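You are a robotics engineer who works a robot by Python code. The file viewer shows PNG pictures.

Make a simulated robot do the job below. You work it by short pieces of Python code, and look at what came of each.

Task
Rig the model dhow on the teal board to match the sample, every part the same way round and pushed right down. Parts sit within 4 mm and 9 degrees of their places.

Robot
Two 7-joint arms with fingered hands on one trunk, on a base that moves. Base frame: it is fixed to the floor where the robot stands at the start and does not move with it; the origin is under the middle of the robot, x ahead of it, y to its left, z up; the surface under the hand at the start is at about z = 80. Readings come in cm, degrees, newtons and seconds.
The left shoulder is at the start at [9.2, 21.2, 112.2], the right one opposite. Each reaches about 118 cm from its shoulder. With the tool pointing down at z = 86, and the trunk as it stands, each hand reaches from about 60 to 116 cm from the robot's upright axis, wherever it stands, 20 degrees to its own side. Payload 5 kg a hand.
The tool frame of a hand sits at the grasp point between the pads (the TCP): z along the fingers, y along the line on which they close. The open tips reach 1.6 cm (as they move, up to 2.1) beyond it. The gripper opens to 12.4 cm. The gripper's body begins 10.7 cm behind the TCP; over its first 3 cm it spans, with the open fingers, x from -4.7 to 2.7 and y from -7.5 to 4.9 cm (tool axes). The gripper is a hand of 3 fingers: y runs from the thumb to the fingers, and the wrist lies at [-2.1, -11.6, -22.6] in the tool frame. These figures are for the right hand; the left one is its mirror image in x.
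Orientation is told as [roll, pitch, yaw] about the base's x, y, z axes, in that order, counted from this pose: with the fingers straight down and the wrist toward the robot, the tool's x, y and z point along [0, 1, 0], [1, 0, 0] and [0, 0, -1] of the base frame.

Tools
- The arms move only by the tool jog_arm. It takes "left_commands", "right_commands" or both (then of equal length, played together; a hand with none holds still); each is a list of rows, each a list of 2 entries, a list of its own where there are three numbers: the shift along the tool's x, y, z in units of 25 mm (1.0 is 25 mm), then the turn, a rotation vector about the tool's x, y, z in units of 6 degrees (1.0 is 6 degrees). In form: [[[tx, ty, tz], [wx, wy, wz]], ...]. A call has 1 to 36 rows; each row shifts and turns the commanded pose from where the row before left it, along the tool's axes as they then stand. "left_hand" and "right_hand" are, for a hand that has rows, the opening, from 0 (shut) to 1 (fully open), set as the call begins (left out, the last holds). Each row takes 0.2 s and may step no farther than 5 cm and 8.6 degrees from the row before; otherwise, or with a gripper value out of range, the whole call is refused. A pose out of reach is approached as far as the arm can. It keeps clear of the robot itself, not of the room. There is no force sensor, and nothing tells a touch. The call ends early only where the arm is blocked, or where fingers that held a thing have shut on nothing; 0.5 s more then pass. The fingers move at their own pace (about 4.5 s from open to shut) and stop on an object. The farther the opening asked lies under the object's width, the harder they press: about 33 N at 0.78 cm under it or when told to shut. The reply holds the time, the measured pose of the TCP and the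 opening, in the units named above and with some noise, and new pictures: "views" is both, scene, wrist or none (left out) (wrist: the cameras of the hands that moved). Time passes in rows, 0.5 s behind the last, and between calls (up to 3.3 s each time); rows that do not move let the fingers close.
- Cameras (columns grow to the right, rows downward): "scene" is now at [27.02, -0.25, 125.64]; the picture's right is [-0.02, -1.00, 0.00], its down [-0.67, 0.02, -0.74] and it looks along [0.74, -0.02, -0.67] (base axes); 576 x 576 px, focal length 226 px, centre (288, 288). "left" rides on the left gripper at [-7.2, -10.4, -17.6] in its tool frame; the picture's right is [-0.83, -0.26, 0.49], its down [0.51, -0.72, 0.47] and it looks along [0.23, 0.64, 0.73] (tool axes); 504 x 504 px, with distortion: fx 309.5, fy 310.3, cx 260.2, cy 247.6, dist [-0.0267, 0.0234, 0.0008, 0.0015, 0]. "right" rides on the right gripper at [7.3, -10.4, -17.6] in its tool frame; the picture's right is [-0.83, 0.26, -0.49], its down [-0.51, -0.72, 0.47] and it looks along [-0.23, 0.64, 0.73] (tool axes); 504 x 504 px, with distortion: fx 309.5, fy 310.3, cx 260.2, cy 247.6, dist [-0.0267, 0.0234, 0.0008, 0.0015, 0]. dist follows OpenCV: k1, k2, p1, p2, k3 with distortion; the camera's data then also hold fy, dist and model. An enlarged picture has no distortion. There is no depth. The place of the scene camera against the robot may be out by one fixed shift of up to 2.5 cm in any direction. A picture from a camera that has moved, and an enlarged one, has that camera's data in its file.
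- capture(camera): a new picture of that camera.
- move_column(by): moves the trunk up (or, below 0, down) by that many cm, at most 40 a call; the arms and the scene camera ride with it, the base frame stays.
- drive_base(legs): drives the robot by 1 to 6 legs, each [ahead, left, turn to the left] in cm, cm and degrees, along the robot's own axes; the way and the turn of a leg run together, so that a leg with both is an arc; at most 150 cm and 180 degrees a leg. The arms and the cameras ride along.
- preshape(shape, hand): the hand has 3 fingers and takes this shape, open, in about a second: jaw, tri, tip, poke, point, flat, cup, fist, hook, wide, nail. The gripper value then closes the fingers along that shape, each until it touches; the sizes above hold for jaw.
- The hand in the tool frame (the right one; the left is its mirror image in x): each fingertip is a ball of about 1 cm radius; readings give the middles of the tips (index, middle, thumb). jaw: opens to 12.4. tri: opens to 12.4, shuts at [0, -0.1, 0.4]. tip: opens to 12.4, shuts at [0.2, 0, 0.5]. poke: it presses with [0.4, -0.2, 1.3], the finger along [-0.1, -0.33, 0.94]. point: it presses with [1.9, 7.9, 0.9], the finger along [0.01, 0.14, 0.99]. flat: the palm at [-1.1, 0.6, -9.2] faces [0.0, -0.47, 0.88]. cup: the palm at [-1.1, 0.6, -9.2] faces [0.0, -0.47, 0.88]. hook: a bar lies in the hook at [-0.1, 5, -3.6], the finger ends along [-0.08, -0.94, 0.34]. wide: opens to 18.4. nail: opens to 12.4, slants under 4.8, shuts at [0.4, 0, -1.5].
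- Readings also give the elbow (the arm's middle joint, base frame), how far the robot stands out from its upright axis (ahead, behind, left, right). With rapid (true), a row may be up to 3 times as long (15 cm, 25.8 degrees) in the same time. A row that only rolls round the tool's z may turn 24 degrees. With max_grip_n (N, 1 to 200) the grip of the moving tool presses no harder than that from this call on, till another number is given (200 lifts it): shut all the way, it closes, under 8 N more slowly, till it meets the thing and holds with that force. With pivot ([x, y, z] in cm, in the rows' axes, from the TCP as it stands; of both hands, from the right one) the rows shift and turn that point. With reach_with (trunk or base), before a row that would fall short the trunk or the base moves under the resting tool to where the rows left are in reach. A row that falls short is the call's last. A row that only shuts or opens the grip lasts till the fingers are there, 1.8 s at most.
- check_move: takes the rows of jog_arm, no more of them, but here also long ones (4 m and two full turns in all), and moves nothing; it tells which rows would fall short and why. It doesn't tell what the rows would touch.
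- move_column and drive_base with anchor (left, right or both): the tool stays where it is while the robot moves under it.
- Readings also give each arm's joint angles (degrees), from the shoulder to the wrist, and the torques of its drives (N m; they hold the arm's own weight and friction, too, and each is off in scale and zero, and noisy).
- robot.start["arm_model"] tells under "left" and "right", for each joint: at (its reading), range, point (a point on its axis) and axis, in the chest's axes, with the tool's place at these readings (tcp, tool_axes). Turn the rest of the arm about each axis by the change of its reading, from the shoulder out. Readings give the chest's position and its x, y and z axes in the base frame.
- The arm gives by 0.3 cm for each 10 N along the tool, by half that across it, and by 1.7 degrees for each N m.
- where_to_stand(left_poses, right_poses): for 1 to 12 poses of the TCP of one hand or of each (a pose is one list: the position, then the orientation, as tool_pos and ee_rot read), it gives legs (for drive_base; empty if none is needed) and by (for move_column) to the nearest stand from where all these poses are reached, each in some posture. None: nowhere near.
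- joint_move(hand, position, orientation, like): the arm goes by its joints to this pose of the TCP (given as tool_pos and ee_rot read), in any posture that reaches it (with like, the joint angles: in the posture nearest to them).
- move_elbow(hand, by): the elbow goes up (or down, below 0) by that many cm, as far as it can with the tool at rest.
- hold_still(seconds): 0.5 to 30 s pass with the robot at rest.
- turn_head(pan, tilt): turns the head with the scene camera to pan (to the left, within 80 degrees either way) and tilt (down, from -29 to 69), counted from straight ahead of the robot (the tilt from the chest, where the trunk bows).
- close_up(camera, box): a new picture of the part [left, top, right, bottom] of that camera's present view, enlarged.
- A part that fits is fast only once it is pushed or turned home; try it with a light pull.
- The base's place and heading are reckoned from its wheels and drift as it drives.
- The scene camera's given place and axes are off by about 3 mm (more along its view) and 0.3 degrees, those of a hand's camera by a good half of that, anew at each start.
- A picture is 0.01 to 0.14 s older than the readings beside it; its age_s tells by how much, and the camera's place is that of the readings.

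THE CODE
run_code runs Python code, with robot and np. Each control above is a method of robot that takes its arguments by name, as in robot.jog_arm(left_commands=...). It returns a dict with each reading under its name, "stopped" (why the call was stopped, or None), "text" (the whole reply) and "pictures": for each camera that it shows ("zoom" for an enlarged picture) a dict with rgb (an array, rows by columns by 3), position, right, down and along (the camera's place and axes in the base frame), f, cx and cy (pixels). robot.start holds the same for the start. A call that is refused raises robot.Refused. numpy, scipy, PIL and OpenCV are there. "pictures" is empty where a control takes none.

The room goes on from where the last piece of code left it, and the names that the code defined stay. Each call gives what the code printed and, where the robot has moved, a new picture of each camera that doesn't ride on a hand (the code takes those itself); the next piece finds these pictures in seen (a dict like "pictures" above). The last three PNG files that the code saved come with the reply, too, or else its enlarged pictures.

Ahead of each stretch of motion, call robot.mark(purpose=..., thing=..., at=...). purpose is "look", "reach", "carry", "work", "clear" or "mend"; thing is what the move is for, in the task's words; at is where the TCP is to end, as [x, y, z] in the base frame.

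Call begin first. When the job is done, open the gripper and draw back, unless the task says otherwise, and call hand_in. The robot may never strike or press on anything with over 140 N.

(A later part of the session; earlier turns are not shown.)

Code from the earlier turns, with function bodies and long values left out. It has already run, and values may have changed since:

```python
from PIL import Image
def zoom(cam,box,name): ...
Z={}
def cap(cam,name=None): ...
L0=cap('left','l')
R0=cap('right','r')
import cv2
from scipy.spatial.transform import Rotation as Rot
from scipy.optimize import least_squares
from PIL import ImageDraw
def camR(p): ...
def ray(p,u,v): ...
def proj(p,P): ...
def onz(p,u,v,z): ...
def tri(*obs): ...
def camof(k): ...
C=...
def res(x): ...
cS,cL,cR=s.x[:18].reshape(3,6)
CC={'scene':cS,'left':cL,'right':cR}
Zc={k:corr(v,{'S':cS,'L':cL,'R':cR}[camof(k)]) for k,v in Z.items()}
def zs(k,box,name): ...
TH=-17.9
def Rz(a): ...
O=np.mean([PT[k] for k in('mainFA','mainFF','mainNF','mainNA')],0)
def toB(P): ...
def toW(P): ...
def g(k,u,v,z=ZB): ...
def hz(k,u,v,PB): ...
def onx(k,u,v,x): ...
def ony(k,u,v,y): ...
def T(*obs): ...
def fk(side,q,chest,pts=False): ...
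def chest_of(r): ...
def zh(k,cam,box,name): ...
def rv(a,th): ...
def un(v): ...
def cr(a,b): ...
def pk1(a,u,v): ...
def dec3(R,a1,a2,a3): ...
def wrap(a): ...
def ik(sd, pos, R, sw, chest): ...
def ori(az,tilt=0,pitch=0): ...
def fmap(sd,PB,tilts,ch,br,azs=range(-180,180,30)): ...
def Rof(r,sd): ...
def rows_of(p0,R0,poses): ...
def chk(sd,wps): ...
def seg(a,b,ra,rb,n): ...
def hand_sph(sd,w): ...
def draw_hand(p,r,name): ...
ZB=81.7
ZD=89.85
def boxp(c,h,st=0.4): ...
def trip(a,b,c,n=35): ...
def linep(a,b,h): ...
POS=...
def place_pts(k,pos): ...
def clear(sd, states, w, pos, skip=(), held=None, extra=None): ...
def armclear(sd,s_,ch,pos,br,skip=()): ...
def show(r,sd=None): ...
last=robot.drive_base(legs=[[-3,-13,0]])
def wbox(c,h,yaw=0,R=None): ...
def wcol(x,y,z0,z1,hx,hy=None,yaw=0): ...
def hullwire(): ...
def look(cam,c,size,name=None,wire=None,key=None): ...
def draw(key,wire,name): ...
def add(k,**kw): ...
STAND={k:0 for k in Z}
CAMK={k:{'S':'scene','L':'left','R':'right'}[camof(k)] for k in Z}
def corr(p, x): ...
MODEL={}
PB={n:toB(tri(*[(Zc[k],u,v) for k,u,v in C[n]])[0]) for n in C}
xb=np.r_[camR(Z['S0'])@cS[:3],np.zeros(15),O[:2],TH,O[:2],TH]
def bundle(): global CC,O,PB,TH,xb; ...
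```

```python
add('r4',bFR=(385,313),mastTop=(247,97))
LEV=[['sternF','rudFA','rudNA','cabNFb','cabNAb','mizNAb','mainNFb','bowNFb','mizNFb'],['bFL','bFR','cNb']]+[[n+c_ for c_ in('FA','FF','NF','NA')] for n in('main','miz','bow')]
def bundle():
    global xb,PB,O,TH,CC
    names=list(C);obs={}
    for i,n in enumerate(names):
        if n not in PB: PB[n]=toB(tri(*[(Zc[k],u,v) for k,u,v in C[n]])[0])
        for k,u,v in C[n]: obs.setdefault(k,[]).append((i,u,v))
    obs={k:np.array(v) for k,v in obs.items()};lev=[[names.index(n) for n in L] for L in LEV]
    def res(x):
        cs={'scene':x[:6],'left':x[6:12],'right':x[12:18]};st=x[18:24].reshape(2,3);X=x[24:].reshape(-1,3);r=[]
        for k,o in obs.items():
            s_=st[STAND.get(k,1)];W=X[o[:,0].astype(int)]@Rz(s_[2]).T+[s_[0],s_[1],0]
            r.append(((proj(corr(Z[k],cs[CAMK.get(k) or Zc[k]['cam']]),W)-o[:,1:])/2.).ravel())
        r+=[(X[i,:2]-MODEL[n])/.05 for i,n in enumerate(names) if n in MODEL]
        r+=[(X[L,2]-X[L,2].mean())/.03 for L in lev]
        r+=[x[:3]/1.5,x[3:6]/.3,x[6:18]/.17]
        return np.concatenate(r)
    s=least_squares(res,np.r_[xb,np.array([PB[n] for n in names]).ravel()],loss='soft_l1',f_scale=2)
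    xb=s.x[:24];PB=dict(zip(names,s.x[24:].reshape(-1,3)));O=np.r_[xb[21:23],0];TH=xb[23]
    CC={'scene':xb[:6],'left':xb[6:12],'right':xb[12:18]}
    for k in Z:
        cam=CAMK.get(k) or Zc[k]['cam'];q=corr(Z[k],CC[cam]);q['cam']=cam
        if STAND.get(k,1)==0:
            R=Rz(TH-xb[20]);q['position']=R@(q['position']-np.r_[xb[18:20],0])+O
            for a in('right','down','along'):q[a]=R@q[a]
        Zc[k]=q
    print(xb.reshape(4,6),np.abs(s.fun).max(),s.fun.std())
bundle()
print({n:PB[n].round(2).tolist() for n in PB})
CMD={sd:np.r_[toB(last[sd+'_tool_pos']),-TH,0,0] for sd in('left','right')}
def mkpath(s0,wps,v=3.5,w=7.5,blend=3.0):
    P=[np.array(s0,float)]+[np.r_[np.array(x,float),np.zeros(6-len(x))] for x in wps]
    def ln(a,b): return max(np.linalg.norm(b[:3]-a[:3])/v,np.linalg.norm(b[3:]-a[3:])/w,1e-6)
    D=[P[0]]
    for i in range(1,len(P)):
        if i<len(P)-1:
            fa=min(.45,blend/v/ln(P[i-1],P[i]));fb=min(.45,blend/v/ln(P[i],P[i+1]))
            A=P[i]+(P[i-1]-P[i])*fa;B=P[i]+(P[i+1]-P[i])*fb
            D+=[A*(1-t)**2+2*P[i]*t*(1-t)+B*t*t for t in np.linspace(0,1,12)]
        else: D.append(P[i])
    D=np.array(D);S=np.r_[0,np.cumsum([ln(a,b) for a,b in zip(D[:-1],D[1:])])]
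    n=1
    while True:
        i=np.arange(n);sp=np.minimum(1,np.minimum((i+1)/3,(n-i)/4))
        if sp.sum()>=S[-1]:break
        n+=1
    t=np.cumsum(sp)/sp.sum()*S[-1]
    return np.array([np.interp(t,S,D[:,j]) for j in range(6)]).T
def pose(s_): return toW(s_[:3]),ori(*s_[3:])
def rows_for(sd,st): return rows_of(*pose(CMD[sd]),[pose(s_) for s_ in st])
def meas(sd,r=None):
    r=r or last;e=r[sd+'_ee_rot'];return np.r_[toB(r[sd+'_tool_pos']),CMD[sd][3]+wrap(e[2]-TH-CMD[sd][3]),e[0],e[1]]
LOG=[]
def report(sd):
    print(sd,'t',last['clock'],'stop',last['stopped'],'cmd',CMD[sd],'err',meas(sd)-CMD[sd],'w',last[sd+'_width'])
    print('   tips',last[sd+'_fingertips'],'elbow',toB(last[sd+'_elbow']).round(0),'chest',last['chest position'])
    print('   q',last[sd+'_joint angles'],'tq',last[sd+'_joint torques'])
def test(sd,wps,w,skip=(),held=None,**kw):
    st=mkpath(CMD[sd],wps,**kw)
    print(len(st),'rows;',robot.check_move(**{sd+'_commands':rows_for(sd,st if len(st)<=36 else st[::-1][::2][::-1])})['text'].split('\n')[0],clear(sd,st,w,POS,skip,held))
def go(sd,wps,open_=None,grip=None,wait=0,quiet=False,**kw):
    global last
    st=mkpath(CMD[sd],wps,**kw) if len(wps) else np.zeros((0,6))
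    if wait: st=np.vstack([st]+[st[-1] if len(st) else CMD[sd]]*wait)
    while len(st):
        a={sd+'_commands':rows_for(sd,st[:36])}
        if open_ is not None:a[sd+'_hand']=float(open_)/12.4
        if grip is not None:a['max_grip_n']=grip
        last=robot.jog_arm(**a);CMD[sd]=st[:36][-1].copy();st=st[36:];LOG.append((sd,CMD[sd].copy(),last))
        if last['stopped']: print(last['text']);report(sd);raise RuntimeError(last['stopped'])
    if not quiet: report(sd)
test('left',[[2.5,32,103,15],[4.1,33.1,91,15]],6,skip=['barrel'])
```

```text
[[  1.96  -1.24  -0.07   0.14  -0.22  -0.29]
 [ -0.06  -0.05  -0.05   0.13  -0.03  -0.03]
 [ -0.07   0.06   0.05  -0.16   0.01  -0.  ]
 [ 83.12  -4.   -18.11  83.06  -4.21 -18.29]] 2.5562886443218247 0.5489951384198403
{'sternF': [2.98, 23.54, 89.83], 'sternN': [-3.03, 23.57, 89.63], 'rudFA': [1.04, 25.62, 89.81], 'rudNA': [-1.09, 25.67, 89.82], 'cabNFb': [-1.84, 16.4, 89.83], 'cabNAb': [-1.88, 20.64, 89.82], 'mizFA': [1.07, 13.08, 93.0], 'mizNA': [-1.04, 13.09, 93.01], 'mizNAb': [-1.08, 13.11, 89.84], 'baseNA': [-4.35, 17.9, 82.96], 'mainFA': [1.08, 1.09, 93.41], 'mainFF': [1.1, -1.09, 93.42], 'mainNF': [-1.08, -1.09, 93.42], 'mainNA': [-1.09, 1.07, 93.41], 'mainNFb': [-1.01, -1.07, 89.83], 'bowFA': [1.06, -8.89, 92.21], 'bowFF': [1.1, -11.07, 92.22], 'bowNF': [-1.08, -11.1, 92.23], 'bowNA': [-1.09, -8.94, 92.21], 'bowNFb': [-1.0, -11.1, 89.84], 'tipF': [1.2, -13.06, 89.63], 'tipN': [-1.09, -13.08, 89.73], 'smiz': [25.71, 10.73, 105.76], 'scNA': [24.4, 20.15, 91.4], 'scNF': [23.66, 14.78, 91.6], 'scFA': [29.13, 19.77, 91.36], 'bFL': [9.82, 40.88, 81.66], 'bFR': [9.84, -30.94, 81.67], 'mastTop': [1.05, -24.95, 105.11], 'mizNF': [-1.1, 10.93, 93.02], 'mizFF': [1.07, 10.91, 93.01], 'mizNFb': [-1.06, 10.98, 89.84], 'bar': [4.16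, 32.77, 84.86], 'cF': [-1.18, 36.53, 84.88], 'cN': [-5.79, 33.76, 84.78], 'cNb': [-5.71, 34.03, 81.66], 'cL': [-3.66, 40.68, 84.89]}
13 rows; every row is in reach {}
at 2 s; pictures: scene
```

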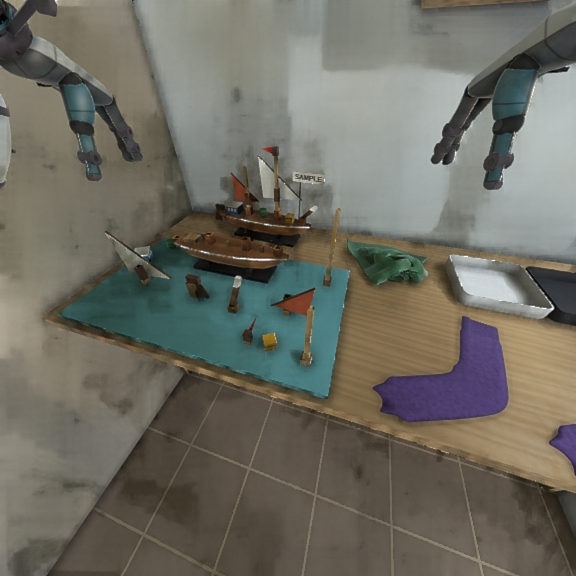

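```python
ZB=81.67;ZD=89.83
POS['barrel']=([4.16,32.77,ZB],0);POS['cabin']=([-4.73,37.22,ZB],121)
def mark(p,t,s_): robot.mark(purpose=p,thing=t,at=toW(np.array(s_,float)[:3]).round(1).tolist())
def wcyl(c,r,zs,n=16):
    out=[]
    for z in zs:
        V=[np.array([c[0]+r*np.cos(a),c[1]+r*np.sin(a),z]) for a in np.linspace(0,2*np.pi,n+1)];out+=list(zip(V[:-1],V[1:]))
    return out
def wtips(sd):
    out=[]
    for p in toB(np.array(last[sd+'_fingertips'])@Rof(last,sd).T+last[sd+'_tool_pos']):
        out+=[(p-e*.3,p+e*.3) for e in np.eye(3)]
    return out
mark('reach','barrel',[4.15,32.41,84.2])
go('left',[[2.5,31.5,103,15],[4.15,32.41,90,15]],open_=5.0)
w=wcyl([4.16,32.77],1.1,[ZB,ZB+3.2])+wtips('left')+hullwire()
look('left',[4.1,32.7,86],12,'z1',w,'l9');look('scene',[4.1,32.7,88],16,'z2',w,'t4');cap('left','z3');
```

```text
left t 5.7 stop None cmd [ 4.15 32.41 90.   15.    0.    0.  ] err [-0.04 -0.21  0.    0.29  0.1  -0.1 ] w 5.02
   tips [[-0.79, 3.42, 0.56], [1.61, 3.53, 0.44], [0.04, -3.67, 0.26]] elbow [-48.  22.  97.] chest [4.6, -13.36, 113.23]
   q [98.0, 32.9, -31.3, 63.9, 43.3, -77.4, 6.2] tq [44.94, 9.62, 11.42, 10.65, 0.1, 1.17, -0.27]
at 6 s; pictures: scene, z1.png, z2.png, z3.png
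```

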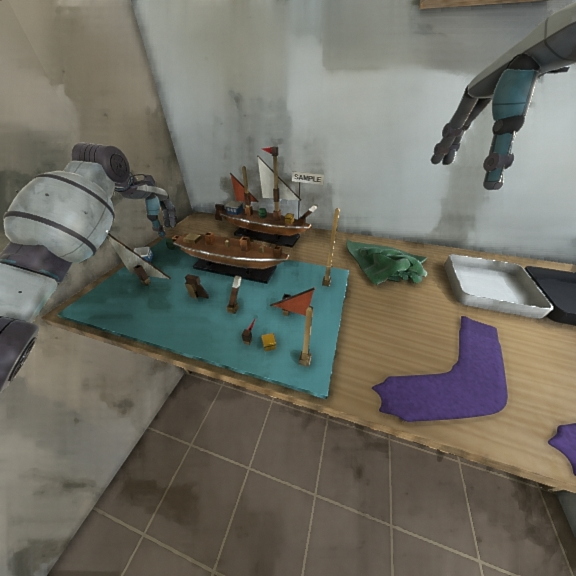

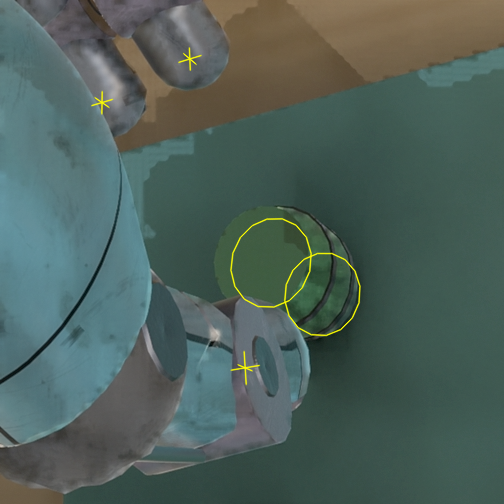

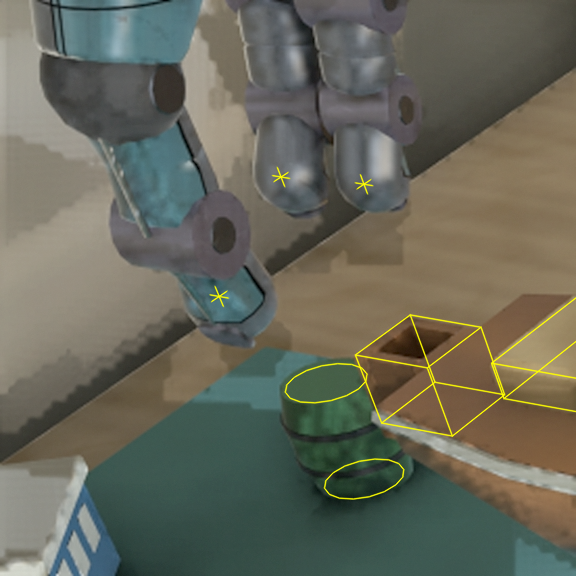

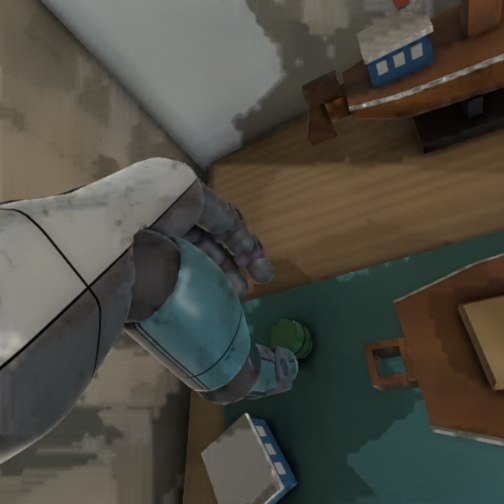

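```python
for i in range(3):
    r=robot.capture(camera='left');print([k for k in r],r['pictures']['left']['position'],r['pictures']['left']['along']*100)
p=look('scene',[-22,27,104],60,key='t5')
E=toB(last['left_elbow']);Wr=toB(fk('left',last['left_joint angles'],chest_of(last),True)[2][5]);print(E,Wr)
im=Image.fromarray(p['rgb']).copy();d=ImageDraw.Draw(im)
for t,rr in[(0,6),(.2,5),(.4,6),(.55,7),(.7,6),(.85,4),(1,4)]:
    P=toW(E+(Wr-E)*t);n=un(P-p['position']);a=un(np.cross(n,[0,0,1]));b=np.cross(n,a)
    uv=proj(p,[P+rr*(a*np.cos(k)+b*np.sin(k)) for k in np.linspace(0,6.29,30)]);d.line([tuple(x) for x in uv],fill=(255,255,0))
im.save('z1.png')
look('left',[0,22,89.8],11,'z2',hullwire(),'l10');
print(T(('l9',262,258),('t4',326,384),('l1',225,117),('l8',306,80)))
```

```text
['stopped', 'text', 'taken', 'pictures'] [ 86.27  18.32 107.77] [ 65.38  19.93 -73.  ]
['stopped', 'text', 'taken', 'pictures'] [ 86.27  18.32 107.77] [ 65.38  19.93 -73.  ]
['stopped', 'text', 'taken', 'pictures'] [ 86.27  18.32 107.77] [ 65.38  19.93 -73.  ]
[-48.09  22.12  96.58] [ -7.61  31.28 112.46]
(array([ 4.26, 32.86, 84.8 ]), [0.15, 0.03, 0.15, 0.1])
at 6 s; pictures: z1.png, z2.png
```

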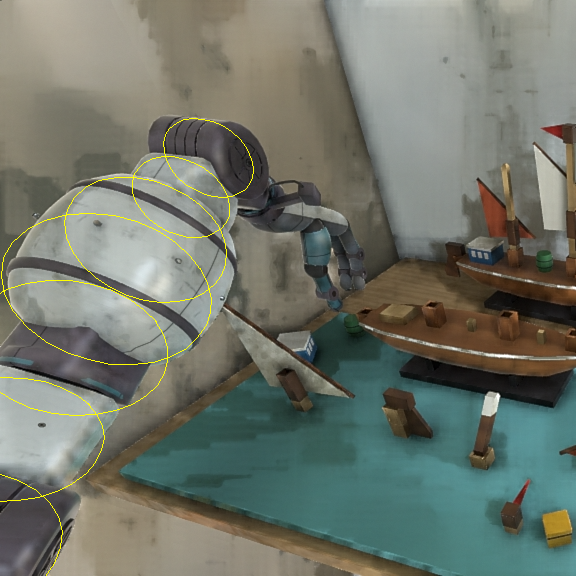

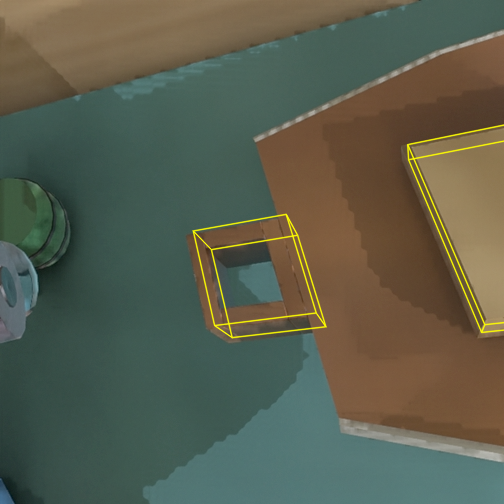

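```python
add('l10',sternF=(255,139),sternN=(340,419),rudFA=(187,236),rudNA=(208,328));add('l9',bar=(262,258));add('t4',bar=(326,384))
bundle();print({n:PB[n].round(2).tolist() for n in('bar','rudFA','rudNA','sternF','cF','cN','cL','bFL','mainFA')})
print(robot.capture(camera='left')['text'])
HC={'left':[],'right':[]}
def hc_add(sd,r,p):
    R=Rof(r,sd);HC[sd].append((R.T@(p['position']-r[sd+'_tool_pos']),R.T@camR(p).T))
    f=fk(sd,r[sd+'_joint angles'],chest_of(r));return HC[sd][-1][0],f[1].T@(p['position']-f[0])
print(hc_add('left',robot.start,L0),hc_add('left',last,cap('left')));print(hc_add('right',robot.start,R0),hc_add('right',last,cap('right')))
print(HC['left'][0][1]*100,HC['left'][1][1]*100)
print(last['left_tool_pos'],toW(CMD['left'][:3]),last['right_tool_pos'],last['robot x, y, heading'],cap('scene')['position'],Z['t1']['position'],cap('right')['position'],Z['r4']['position'],Z['l6']['position'])
```

```text
[[  1.92  -1.29  -0.05   0.16  -0.26  -0.3 ]
 [  0.01  -0.05  -0.06   0.13  -0.24  -0.06]
 [ -0.09  -0.01   0.05  -0.12  -0.01   0.01]
 [ 83.18  -3.91 -18.09  83.11  -4.12 -18.25]] 2.5985562874019195 0.5677112507252804
{'bar': [4.28, 32.89, 84.83], 'rudFA': [1.03, 25.65, 89.87], 'rudNA': [-1.11, 25.67, 89.88], 'sternF': [3.01, 23.55, 89.88], 'cF': [-1.18, 36.55, 84.94], 'cN': [-5.79, 33.76, 84.84], 'cL': [-3.66, 40.68, 84.96], 'bFL': [9.86, 40.94, 81.7], 'mainFA': [1.08, 1.1, 93.46]}
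taken
(array([ -7.34, -10.5 , -17.8 ]), array([ -7.35, -10.54, -17.66])) (array([ -7.27, -10.39, -17.8 ]), array([ -7.37, -10.46, -17.86]))
(array([  7.03, -10.57, -17.63]), array([  7.07, -10.53, -17.68])) (array([  7.04, -10.5 , -17.68]), array([  7.08, -10.46, -17.83]))
[[-83.09  50.56  23.23]
 [-26.04 -72.23  64.07]
 [ 49.18  47.18  73.18]] [[-82.99  50.73  23.2 ]
 [-26.17 -72.14  64.12]
 [ 49.26  47.14  73.15]]
[97.06, 25.07, 90.0] [97.21 25.36 90.  ] [66.03, -45.72, 116.48] [-2.8, -13.37, 0.3] [ 23.97 -13.65 125.66] [ 24.04 -13.44 125.63] [ 55.54 -38.66 134.16] [ 55.68 -38.16 134.07] [ 65.15  10.89 132.61]
at 6 s; pictures: none, as the robot has not moved
```

```python
print(Z['l9']['position'],Z['l10']['position'],Z['t4']['position'],Z['t5']['position'],Z['t2']['position'],Z['t3']['position'])
for k in('t1','t4'):print(np.array(Z[k]['along'])*100,np.array(Z[k]['right'])*100)
def rewarp(p,q):
    # picture p resampled into q's pixel grid (same camera, no motion assumed)
    s_=q['f']/p['f'];M=np.array([[s_,0,(q['cx']-.5)-s_*(p['cx']-.5)],[0,s_,(q['cy']-.5)-s_*(p['cy']-.5)]])
    return cv2.warpAffine(p['rgb'],M,q['rgb'].shape[:2],borderMode=cv2.BORDER_REPLICATE)
def shift(p,q):
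    a=cv2.cvtColor(rewarp(p,q),cv2.COLOR_RGB2GRAY).astype(np.float32);b=cv2.cvtColor(q['rgb'],cv2.COLOR_RGB2GRAY).astype(np.float32)
    res_=cv2.matchTemplate(a,b[80:-80,80:-80],cv2.TM_CCOEFF_NORMED);_,m,_,l=cv2.minMaxLoc(res_);return np.array(l)-80,round(m,3),q['f']
print(shift(look('scene',[0,18,90],18,key='tmp'),Z['t1']))
p=look('right',[1,-25,92],26,key='tmp');print(shift(p,Z['r4']),Z['tmp']['position'],np.array(Z['tmp']['along'])*100,np.array(Z['r4']['along'])*100)
```

```text
[ 86.27  18.32 107.77] [ 86.27  18.32 107.77] [ 23.97 -13.65 125.66] [ 23.97 -13.65 125.66] [ 24.04 -13.44 125.63] [ 24.04 -13.44 125.63]
[ 74.08  -1.93 -67.15] [ -2.49 -99.97   0.12]
[ 74.11  -1.87 -67.11] [ -2.52 -99.97   0.  ]
(array([-4,  2]), 0.938, 2320.9)
(array([-3, -2]), 0.962, 792.7) [ 55.54 -38.66 134.16] [ 64.1  -23.35 -73.12] [ 64.19 -23.39 -73.03]
at 6 s; pictures: 080_zoom.png, 082_zoom.png
```

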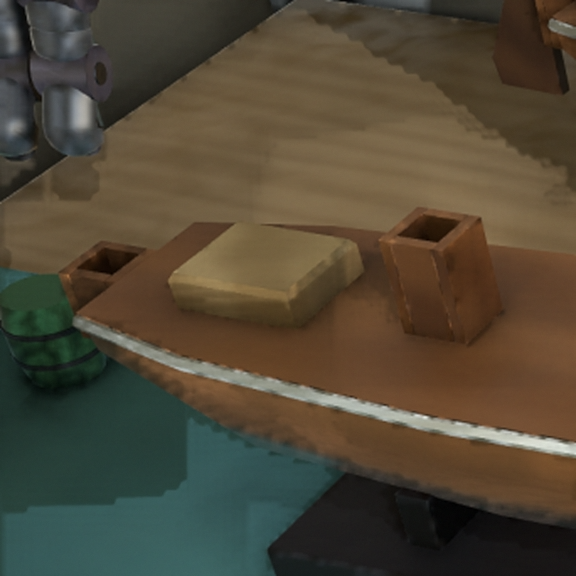

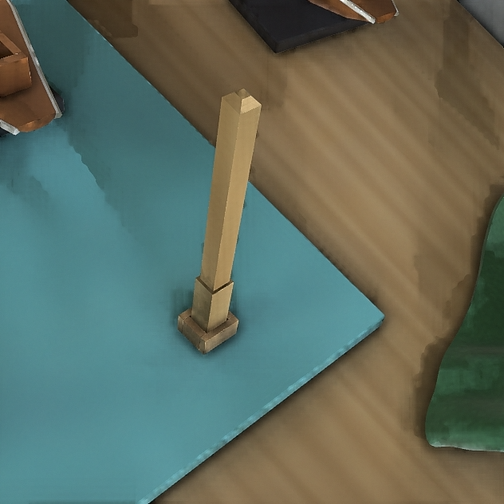

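```python
def bundle():
    global xb,PB,O,TH,CC
    names=list(C);obs={}
    for i,n in enumerate(names):
        if n not in PB: PB[n]=toB(tri(*[(Zc[k],u,v) for k,u,v in C[n]])[0])
        for k,u,v in C[n]: obs.setdefault(k,[]).append((i,u,v))
    obs={k:np.array(v) for k,v in obs.items()};lev=[[names.index(n) for n in L] for L in LEV]
    eps=sorted({tuple(Z[k]['position']) for k in obs});ne=3*len(eps)
    def camk(k,x):
        q=corr(Z[k],{'scene':x[:6],'left':x[6:12],'right':x[12:18]}[CAMK.get(k) or Zc[k]['cam']]);t=tuple(Z[k]['position'])
        if t in eps: i=24+3*eps.index(t);q['position']=q['position']+x[i:i+3]
        return q
    def res(x):
        st=x[18:24].reshape(2,3);X=x[24+ne:].reshape(-1,3);r=[]
        for k,o in obs.items():
            s_=st[STAND.get(k,1)];W=X[o[:,0].astype(int)]@Rz(s_[2]).T+[s_[0],s_[1],0]
            r.append(((proj(camk(k,x),W)-o[:,1:])/1.5).ravel())
        r+=[(X[i,:2]-MODEL[n])/.04 for i,n in enumerate(names) if n in MODEL]
        r+=[(X[L,2]-X[L,2].mean())/.03 for L in lev]
        r+=[x[:3]/1.5,x[3:6]/.3,x[6:18]/.17,x[24:24+ne]/.1]
        return np.concatenate(r)
    s=least_squares(res,np.r_[xb,np.zeros(ne),np.array([PB[n] for n in names]).ravel()],loss='soft_l1',f_scale=2)
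    xb=s.x[:24];PB=dict(zip(names,s.x[24+ne:].reshape(-1,3)));O=np.r_[xb[21:23],0];TH=xb[23]
    CC={'scene':xb[:6],'left':xb[6:12],'right':xb[12:18]}
    for k in Z:
        cam=CAMK.get(k) or Zc[k]['cam'];q=camk(k,s.x);q['cam']=cam
        if STAND.get(k,1)==0:
            R=Rz(TH-xb[20]);q['position']=R@(q['position']-np.r_[xb[18:20],0])+O
            for a in('right','down','along'):q[a]=R@q[a]
        Zc[k]=q
    print(xb.reshape(4,6),s.x[24:24+ne].reshape(-1,3).tolist() if 0 else '',np.abs(s.fun).max(),s.fun.std())
bundle();print({n:PB[n].round(2).tolist() for n in('bar','rudFA','rudNA','sternF','cF','cN','cL','bFL','mainFA','mizFA','bowFA','mastTop')})
b=PB['bar'];s_=np.r_[b[:2]-(Rz(15)@[.1,.35,0])[:2]+[0.03,0.1],83.8,15]
go('left',[s_],v=2.5)
go('left',[],open_=0,grip=22,wait=1)
look('left',[4.1,32.7,84],10,'z1',wtips('left'),'l11');look('scene',[4.1,32.7,85],12,'z2',wtips('left'),'t6');
```

```text
[[  1.92  -1.36  -0.12   0.08  -0.26  -0.16]
 [ -0.01   0.01   0.     0.19  -0.11  -0.1 ]
 [ -0.01   0.     0.01  -0.2   -0.05   0.06]
 [ 83.14  -3.94 -18.12  83.1   -4.13 -18.28]]  3.3039420672470974 0.6349070678900575
{'bar': [4.2, 32.77, 84.96], 'rudFA': [0.99, 25.61, 89.93], 'rudNA': [-1.14, 25.62, 89.95], 'sternF': [2.96, 23.51, 89.95], 'cF': [-1.25, 36.44, 85.08], 'cN': [-5.84, 33.67, 84.97], 'cL': [-3.75, 40.51, 85.12], 'bFL': [9.79, 40.84, 81.79], 'mainFA': [1.09, 1.1, 93.47], 'mizFA': [1.07, 13.07, 93.08], 'bowFA': [1.06, -8.89, 92.25], 'mastTop': [1.07, -24.98, 105.13]}
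left t 7.1 stop None cmd [ 4.23 32.51 83.8  15.    0.    0.  ] err [-0.09 -0.2   0.05  0.28  0.1  -0.1 ] w 5.02
   tips [[-0.79, 3.42, 0.56], [1.61, 3.53, 0.44], [0.04, -3.67, 0.26]] elbow [-49.  22.  94.] chest [4.62, -13.37, 113.25]
   q [94.2, 32.9, -32.1, 63.1, 43.1, -72.5, 6.1] tq [43.85, 11.39, 11.39, 11.99, -0.04, 1.17, -0.21]
left t 9.6 stop None cmd [ 4.23 32.51 83.8  15.    0.    0.  ] err [-0.11 -0.19  0.06  0.28  0.1  -0.1 ] w 1.85
   tips [[-0.88, 0.79, 0.3], [1.65, 1.99, 0.41], [-0.06, -1.96, 0.3]] elbow [-49.  22.  94.] chest [4.6, -13.36, 113.25]
   q [94.1, 32.9, -32.1, 63.1, 43.1, -72.5, 6.1] tq [44.1, 10.82, 10.84, 11.83, -0.04, 1.16, -0.18]
at 10 s; pictures: scene, z1.png, z2.png
```

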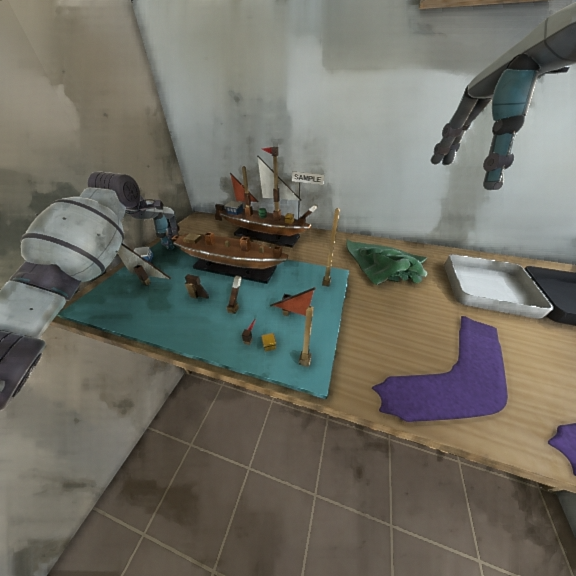

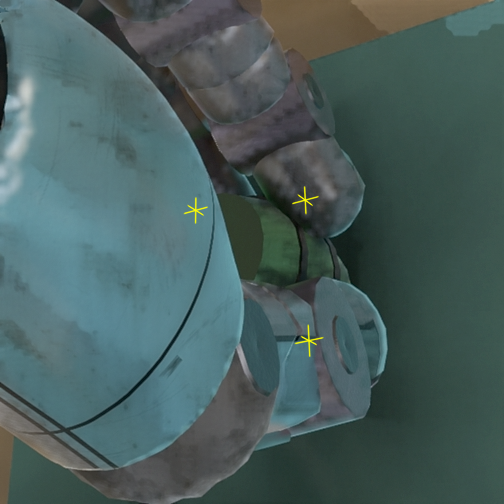

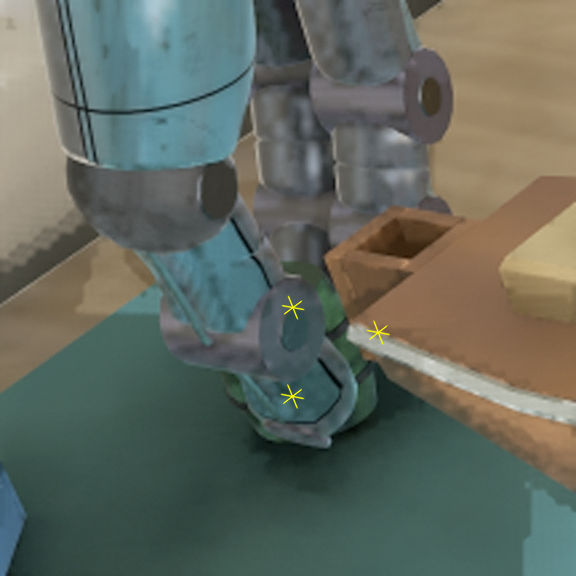

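```python
mark('carry','barrel',[0.2,5.1,92])
go('left',[CMD['left']+[0,0,1.2,0,0,0]],v=1.5)
look('left',[4.1,32.7,85],10,'z1',wtips('left'),'l11');look('scene',[4.1,32.7,86],12,'z2',wtips('left'),'t6');
```

```text
left t 10.7 stop None cmd [ 4.23 32.51 85.   15.    0.    0.  ] err [-0.16 -0.3   0.11  0.28  0.1  -0.1 ] w 1.47
   tips [[-0.89, 0.57, 0.31], [1.68, 1.92, 0.52], [-0.06, -1.96, 0.3]] elbow [-49.  22.  94.] chest [4.61, -13.36, 113.25]
   q [94.8, 32.9, -32.0, 63.4, 43.1, -73.4, 6.2] tq [44.9, 10.19, 11.06, 10.94, -0.01, 1.19, -0.26]
at 11 s; pictures: scene, z1.png, z2.png
```

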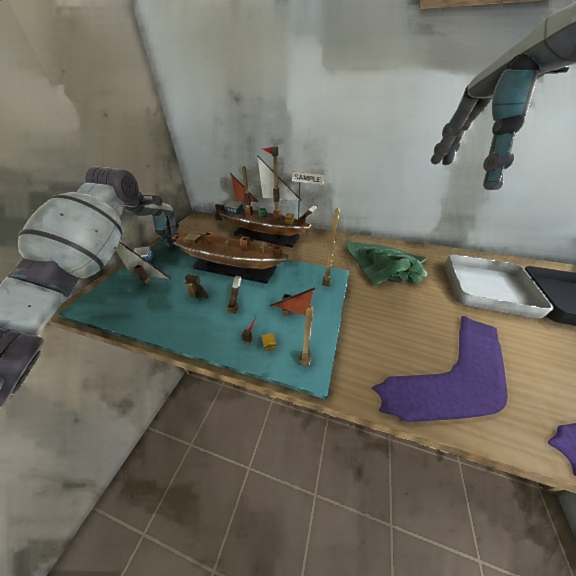

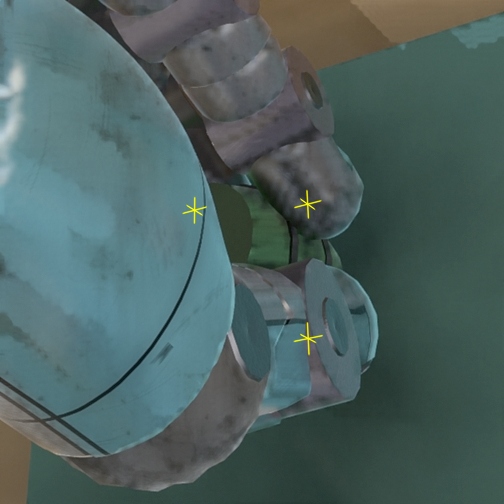

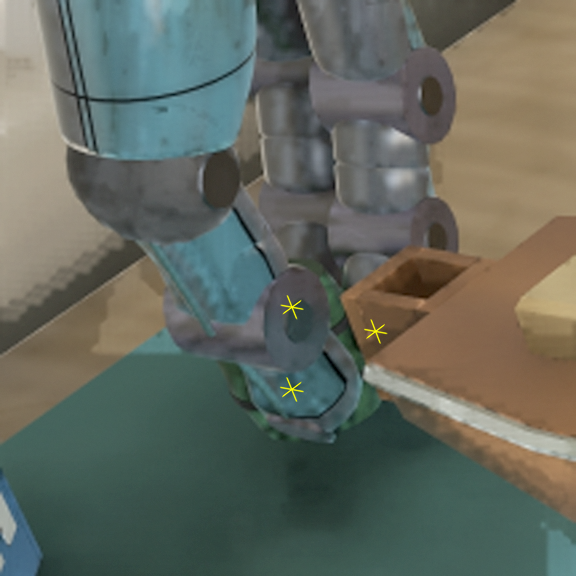

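```python
def wbarrel(c): return wcyl(c,1.25,[c[2],c[2]+3.15])+wcyl(c,1.52,[c[2]+.95,c[2]+2.2])
c=[4.2,32.77,ZB+1.3]
draw('l11',wbarrel(c),'z1');draw('t6',wbarrel(c),'z2');draw('l9',wbarrel([4.2,32.77,ZB+.1]),'z3')
print(last['text'])
```

```text
clock: 10.7
left_tool_pos: [97.06, 25.18, 85.11]
left_ee_rot: [0.1, -0.1, -3.0]
left_width: 1.47
left_shape: jaw
left_fingertips: [[-0.89, 0.57, 0.31], [1.68, 1.92, 0.52], [-0.06, -1.96, 0.3]]
left_joint angles: [94.8, 32.9, -32.0, 63.4, 43.1, -73.4, 6.2]
left_joint torques: [44.9, 10.19, 11.06, 10.94, -0.01, 1.19, -0.26]
left_elbow: [43.73, 32.18, 94.31]
right_tool_pos: [66.04, -45.71, 116.48]
right_ee_rot: [0.0, 0.0, -0.1]
right_width: 12.36
right_shape: jaw
right_fingertips: [[0.95, 7.12, 0.36], [-1.61, 7.22, 0.47], [0.04, -7.25, 0.2]]
right_joint angles: [111.4, 56.4, -35.9, 113.2, -110.5, 107.5, -139.0]
right_joint torques: [34.76, 8.17, 14.61, -1.8, -0.75, -1.73, 0.2]
right_elbow: [34.35, -73.24, 108.87]
left joints allow a turn about the tool's z of: [50.0, -100.0]
trunk travel left (down, up): [-31.2, 25.1]
robot x, y, heading: [-2.8, -13.37, 0.3]
stands out: [107.1, 29.2, 54.8, 69.5]
chest position: [4.61, -13.36, 113.25]
chest axes: [[0.8253, -0.0005, -0.5647], [0.0006, 1.0, 0.0], [0.5647, -0.0003, 0.8253]]
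head pan, tilt: [-1.4, 42.2]
at 11 s; pictures: z1.png, z2.png, z3.png
```

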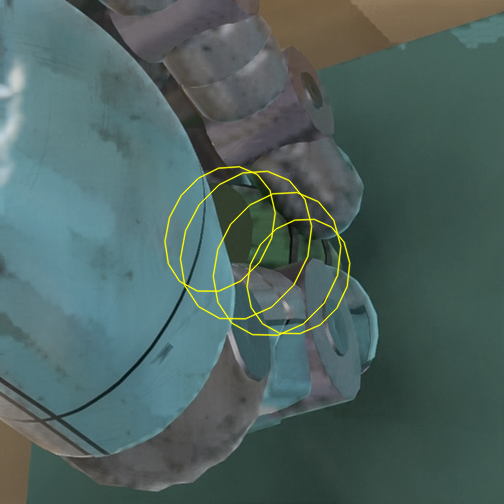

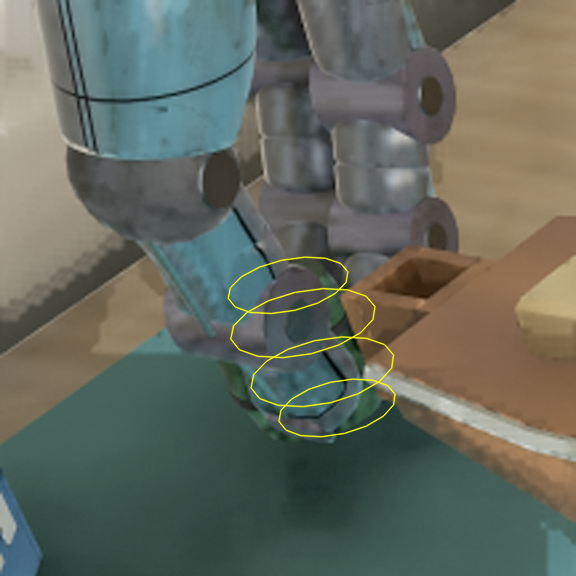

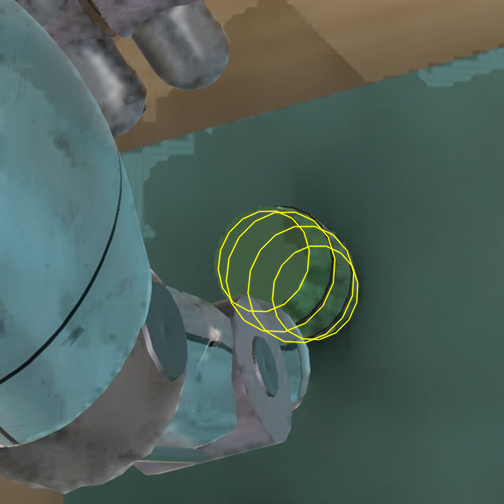

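```python
old=Z['l11']
last=robot.hold_still(seconds=1.0);report('left')
p=look('left',[4.1,32.7,85],10,'z1',wtips('left'),'l12');print(shift(p,old))
look('left',[-4.7,37.2,84],10,'z2',wcol(-4.78,37.1,ZB+2.9,ZB+3.3,2.35,2.7,121),'l13')
look('scene',[0,6,91],5,'z3',hullwire(),'t7');
```

```text
left t 11.7 stop None cmd [ 4.23 32.51 85.   15.    0.    0.  ] err [-0.15 -0.3   0.12  0.28  0.1  -0.1 ] w 1.43
   tips [[-0.89, 0.57, 0.31], [1.62, 2.03, 0.48], [-0.04, -1.9, 0.31]] elbow [-49.  22.  94.] chest [4.6, -13.36, 113.25]
   q [94.8, 32.9, -32.0, 63.3, 43.1, -73.4, 6.2] tq [44.24, 10.08, 11.17, 11.65, -0.04, 1.09, -0.15]
(array([0, 0]), 0.962, 1077.8)
at 12 s; pictures: scene, z1.png, z2.png, z3.png
```

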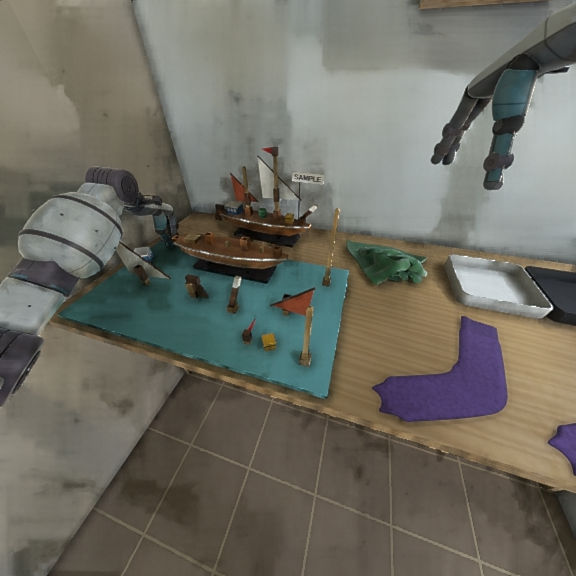

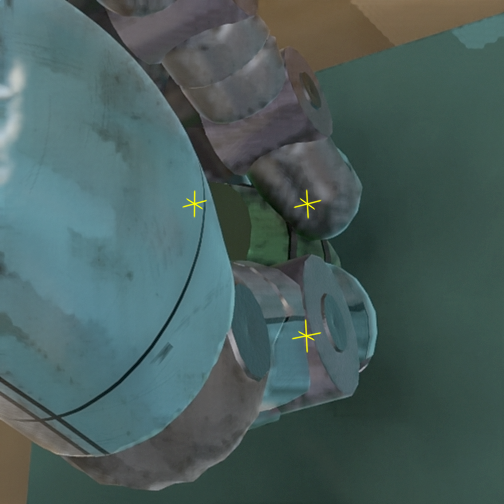

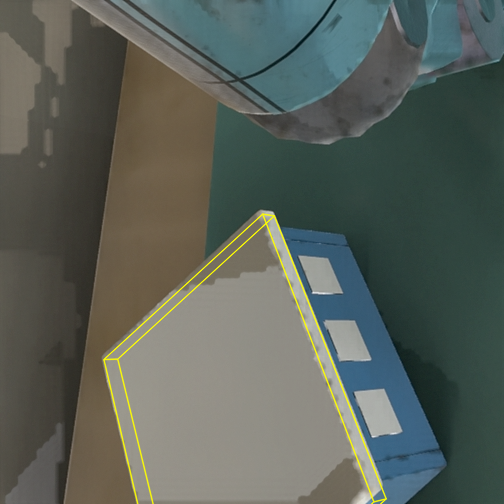

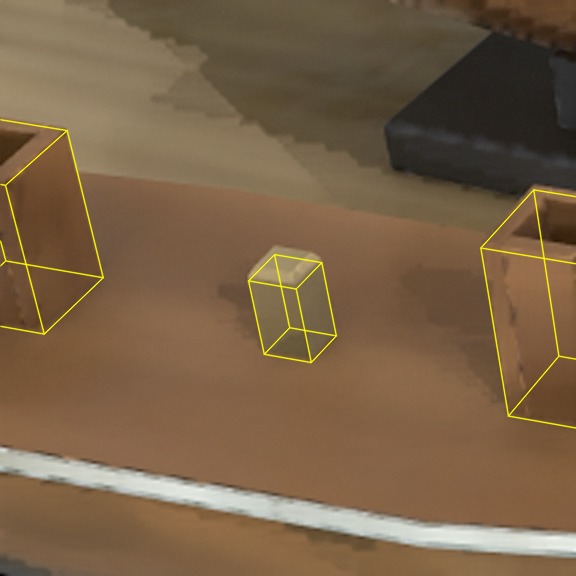

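```python
ZB=81.75;ZD=89.9
def hullwire(): return wcol(0,0,ZD,ZD+3.57,1.09)+wcol(0,12,ZD,ZD+3.18,1.09)+wcol(0,-10,ZD,ZD+2.37,1.09)+wcol(0,24.55,ZD-2,ZD,1.09)+wcol(0,6,ZD,ZD+1.6,.5)+wcol(0,-5,ZD,ZD+1.6,.5)+wcol(0,18.5,ZD,ZD+1.,1.8,2.15)
wp=[[4.2,32.3,98,15],[0,5.05,98.5,-12],[-.04,5.05,94.6,-12]]
test('left',wp,2,skip=['barrel'],blend=5)
go('left',wp,blend=5)
c=[0,6,92.6]
look('left',[0,5,92],11,'z1',wbarrel(c)+hullwire(),'l14');look('scene',[0,6,92.5],9,'z2',wbarrel(c)+hullwire(),'t8');draw('t8',None,'z3')
```

```text
15 rows; every row is in reach {'table': 2.6, 'hull': 1.7}
clock: 13.4
left_tool_pos: [94.09, 19.16, 98.39]
left_ee_rot: [0.4, 0.1, -9.8]
left_width: 0.0
left_shape: jaw
left_fingertips: [[-0.95, 0.63, 0.48], [1.62, 0.69, 0.49], [0.01, -1.14, 0.38]]
left_joint angles: [101.7, 32.6, -32.0, 71.4, 47.1, -85.6, 6.2]
left_joint torques: [44.2, 7.68, 11.57, 9.65, -0.01, 1.04, -0.26]
left_elbow: [45.55, 31.61, 98.99]
right_tool_pos: [66.03, -45.74, 116.47]
right_ee_rot: [0.0, 0.0, -0.1]
right_width: 12.36
right_shape: jaw
right_fingertips: [[0.95, 7.12, 0.36], [-1.61, 7.22, 0.47], [0.04, -7.25, 0.2]]
right_joint angles: [111.3, 56.4, -36.0, 113.2, -110.5, 107.5, -139.0]
right_joint torques: [35.1, 8.72, 14.39, -1.88, -0.77, -1.82, 0.2]
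right_elbow: [34.35, -73.24, 108.87]
left joints allow a turn about the tool's z of: [70.0, -80.0]
trunk travel left (down, up): [-31.3, 25.1]
robot x, y, heading: [-2.8, -13.37, 0.3]
stands out: [103.4, 29.2, 54.5, 69.6]
chest position: [4.6, -13.38, 113.27]
chest axes: [[0.8255, -0.0003, -0.5645], [0.0006, 1.0, 0.0002], [0.5645, -0.0005, 0.8255]]
head pan, tilt: [-1.4, 42.2]
stopped in row 7 (left hand): the held thing left the tool; the commanded pose is now the measured one
left t 13.4 stop stopped in row 7 (left hand): the held thing left the tool; the commanded pose is now the measured one cmd [ -0.04   5.05  94.6  -12.     0.     0.  ] err [ 3.18 20.51  3.79 20.48  0.4   0.1 ] w 0.0
   tips [[-0.95, 0.63, 0.48], [1.62, 0.69, 0.49], [0.01, -1.14, 0.38]] elbow [-47.  22.  99.] chest [4.6, -13.38, 113.27]
   q [101.7, 32.6, -32.0, 71.4, 47.1, -85.6, 6.2] tq [44.2, 7.68, 11.57, 9.65, -0.01, 1.04, -0.26]
Traceback (most recent call last):
  File "code30", line 6, in <module>
    go('left',wp,blend=5)
    ~~^^^^^^^^^^^^^^^^^^^
  File "code21", line 72, in go
    if last['stopped']: print(last['text']);report(sd);raise RuntimeError(last['stopped'])
                                                       ^^^^^^^^^^^^^^^^^^^^^^^^^^^^^^^^^^^
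RuntimeError: stopped in row 7 (left hand): the held thing left the tool; the commanded pose is now the measured one
at 13 s; pictures: scene
```

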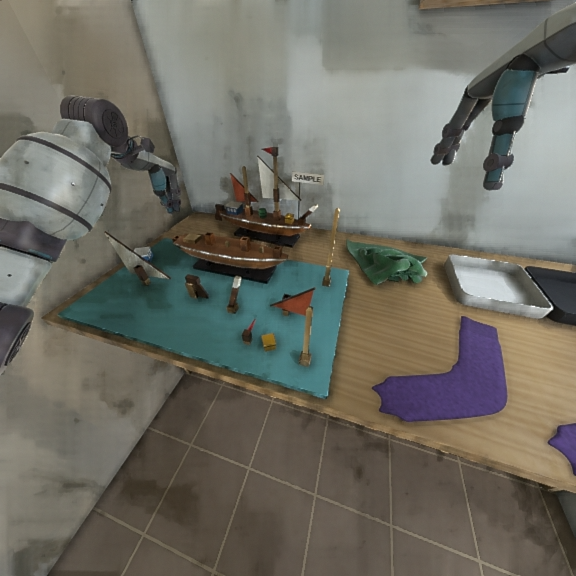

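```python
CMD['left']=meas('left')
cap('left','z1');look('scene',[12,36,82],50,'z2');cap('right','z3');
```

```text
at 17 s; pictures: z1.png, z2.png, z3.png
```

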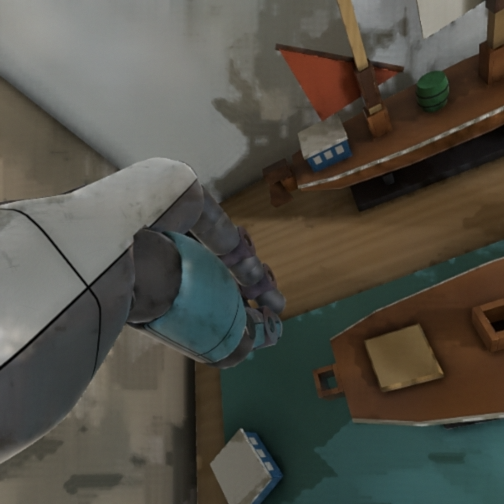

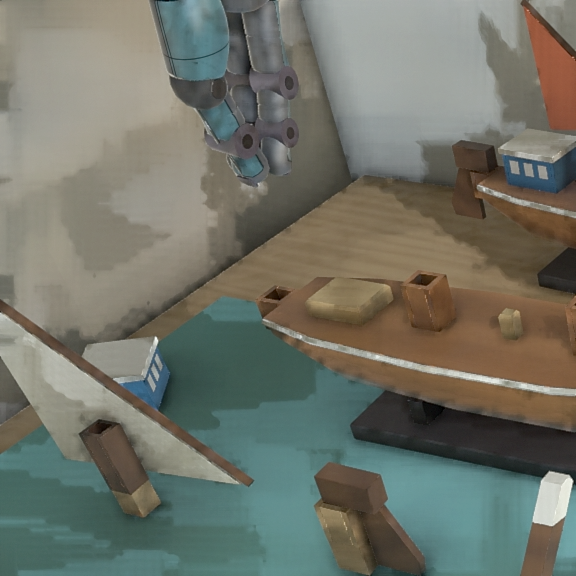

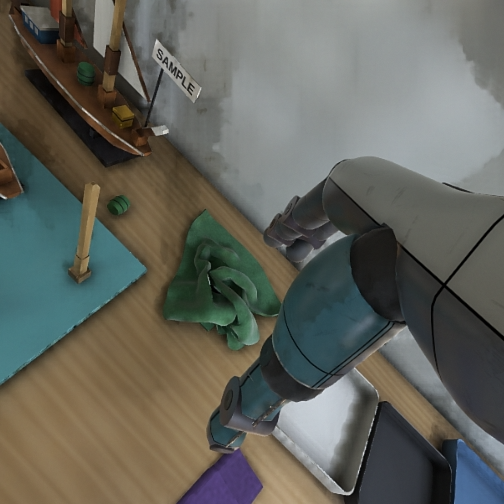

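```python
p=corr(cap('right','z3'),CC['right']);c=toB(onz(p,119,205,82.3));print(c)
look('right',c,16,'z1',key='r5');look('scene',c,20,'z2',key='t9');
```

```text
[ 14.82 -18.21  82.3 ]
at 18 s; pictures: z3.png, z1.png, z2.png
```

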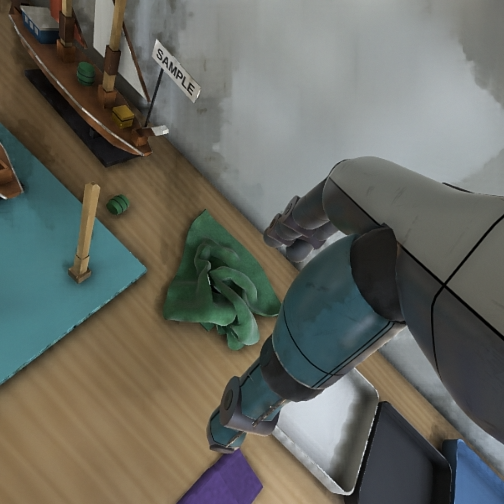

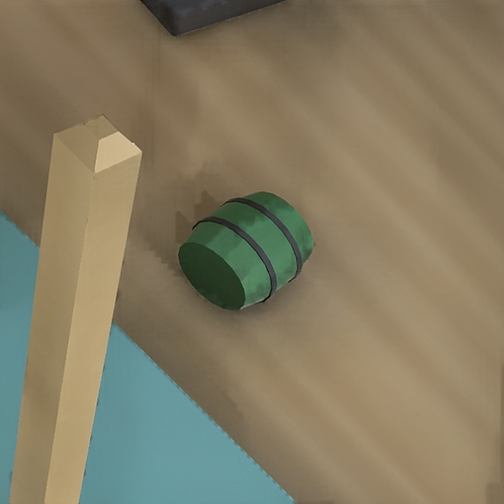

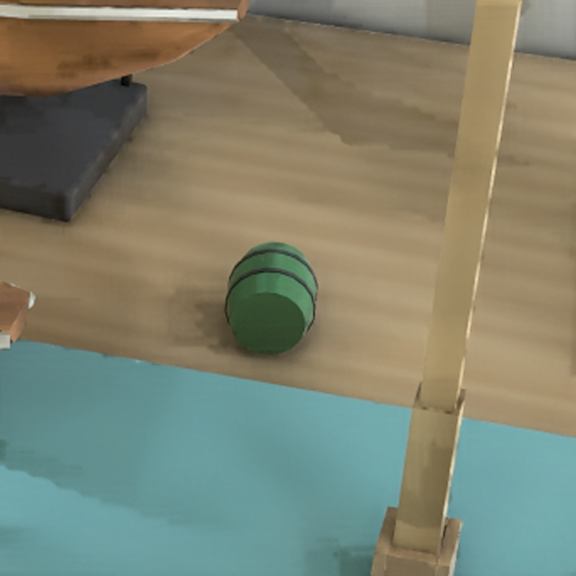

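```python
c,e=T(('r5',247,250),('t9',272,298));print(c,e,T(('r5',212,278),('t9',269,323)))
look('right',c,5.5,'z1',key='r6');look('scene',c,6,'z2',key='t10')
p=corr(cap('left'),CC['left']);cs_=toB(onz(p,433,91,90));look('left',cs_,6,'z3',key='l15')
print(Z['r5']['position'],Z['r6']['position'],shift(Z['r5'],Z['r6']))
```

```text
[ 15.27 -17.6   81.41] [0.03, 0.03] (array([ 13.62, -17.87,  81.47]), [0.06, 0.06])
[ 55.54 -38.66 134.16] [ 55.54 -38.66 134.16] (array([1, 1]), 0.982, 4703.9)
at 18 s; pictures: z1.png, z2.png, z3.png
```

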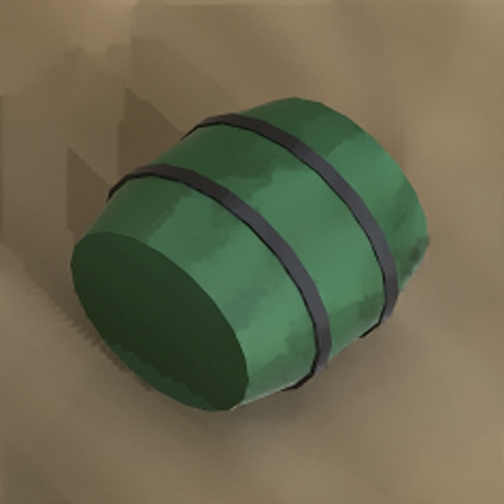

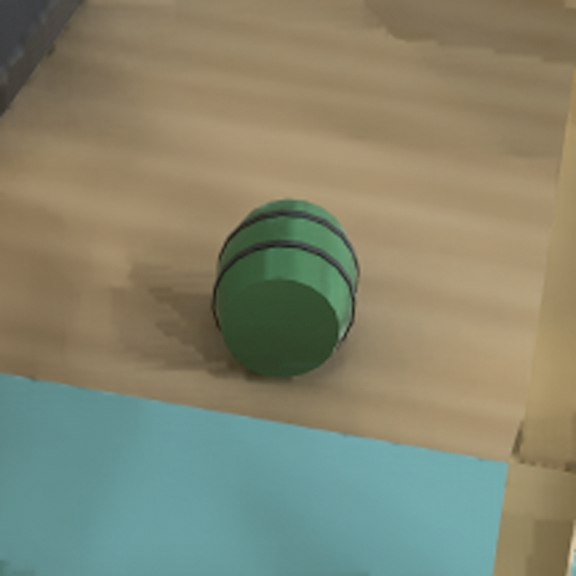

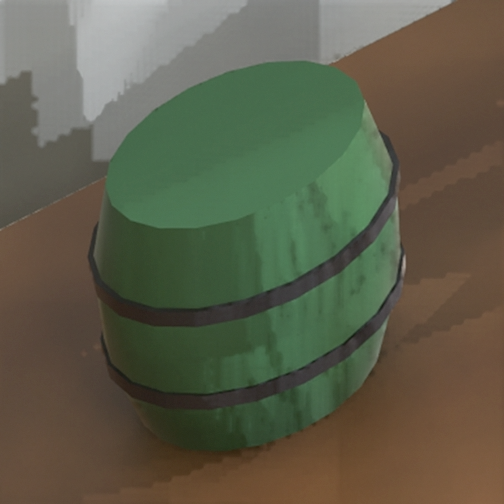

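```python
def circ_res(p,c,a,r,pts):
    e1=un(np.cross(a,[.3,.5,.81]));e2=np.cross(a,e1);t=np.linspace(0,2*np.pi,721)
    uv=proj(p,toW(c+r*(np.outer(np.cos(t),e1)+np.outer(np.sin(t),e2))));out=[]
    for q in pts:
        i=np.argmin(((uv[:-1]-q)**2).sum(1));d=un(uv[i+1]-uv[i]);out.append(d[0]*(q[1]-uv[i,1])-d[1]*(q[0]-uv[i,0]))
    return out
Sp=[[(106,195),(118,155),(150,118),(200,86),(250,67),(290,61),(335,67),(357,83),(364,108),(355,142),(325,177),(275,208),(220,224),(165,229),(125,220)],
[(93,262),(98,283),(120,303),(160,316),(215,318),(270,304),(325,273),(365,238),(389,200),(395,170)],[(105,350),(112,372),(135,390),(175,400),(230,399),(285,385),(335,358),(375,323),(397,290)],
[(140,420),(160,440),(200,450),(245,447),(290,435),(330,414),(360,388),(377,362)]]
Lp=[[(70,262),(76,240),(95,232),(125,237),(160,254),(195,283),(225,320),(243,355),(248,385),(238,405),(215,411),(180,404),(140,380),(105,345),(80,305)],
[(113,194),(128,178),(152,171),(185,174),(222,193),(260,225),(292,262),(314,300),(322,340),(318,370)],[(186,135),(205,122),(230,120),(265,128),(300,148),(335,178),(365,218),(384,258),(391,295),(386,322)],
[(300,98),(330,108),(365,132),(395,165),(417,202),(429,240)]]
def ax(az,el): return np.array([np.cos(np.radians(az))*np.cos(np.radians(el)),np.sin(np.radians(az))*np.cos(np.radians(el)),np.sin(np.radians(el))])
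def f(x):
    r=[];r0,r1=x[0],x[1]
    for d,rr,pts in zip([0,*x[2:5]],[r0,r1,r1,r0],Sp): r+=circ_res(Zc['l15'],x[5:8]-[0,0,d],np.array([0,0,1.]),rr,pts)
    a=ax(*x[14:16])
    for d,rr,pts in zip([0,*x[8:11]],[r0,r1,r1,r0],Lp): r+=circ_res(Zc['r6'],x[11:14]+a*d,a,rr,pts)
    r+=circ_res(Zc['t10'],x[11:14],a,r0,[(222,330),(240,292),(283,279),(322,290),(340,325),(322,360),(278,377),(238,362)])
    r+=circ_res(Zc['t10'],x[11:14]+a*x[9],a,r1,[(222,255),(245,222),(290,211),(335,228),(357,265)])
    return r
s=least_squares(f,np.r_[1.3,1.6,.95,2.2,3.15,cs_+[0,0,1.5],.95,2.2,3.15,13.62,-17.87,81.47,9,0])
print(s.x,s.fun.std())
```

```text
[  1.31   1.57   0.99   2.21   3.19  25.69   4.7   91.36   1.03   2.24   3.2   13.62 -17.87  81.45   8.02   0.2 ] 1.74009463789674
at 18 s; pictures: none, as the robot has not moved
```

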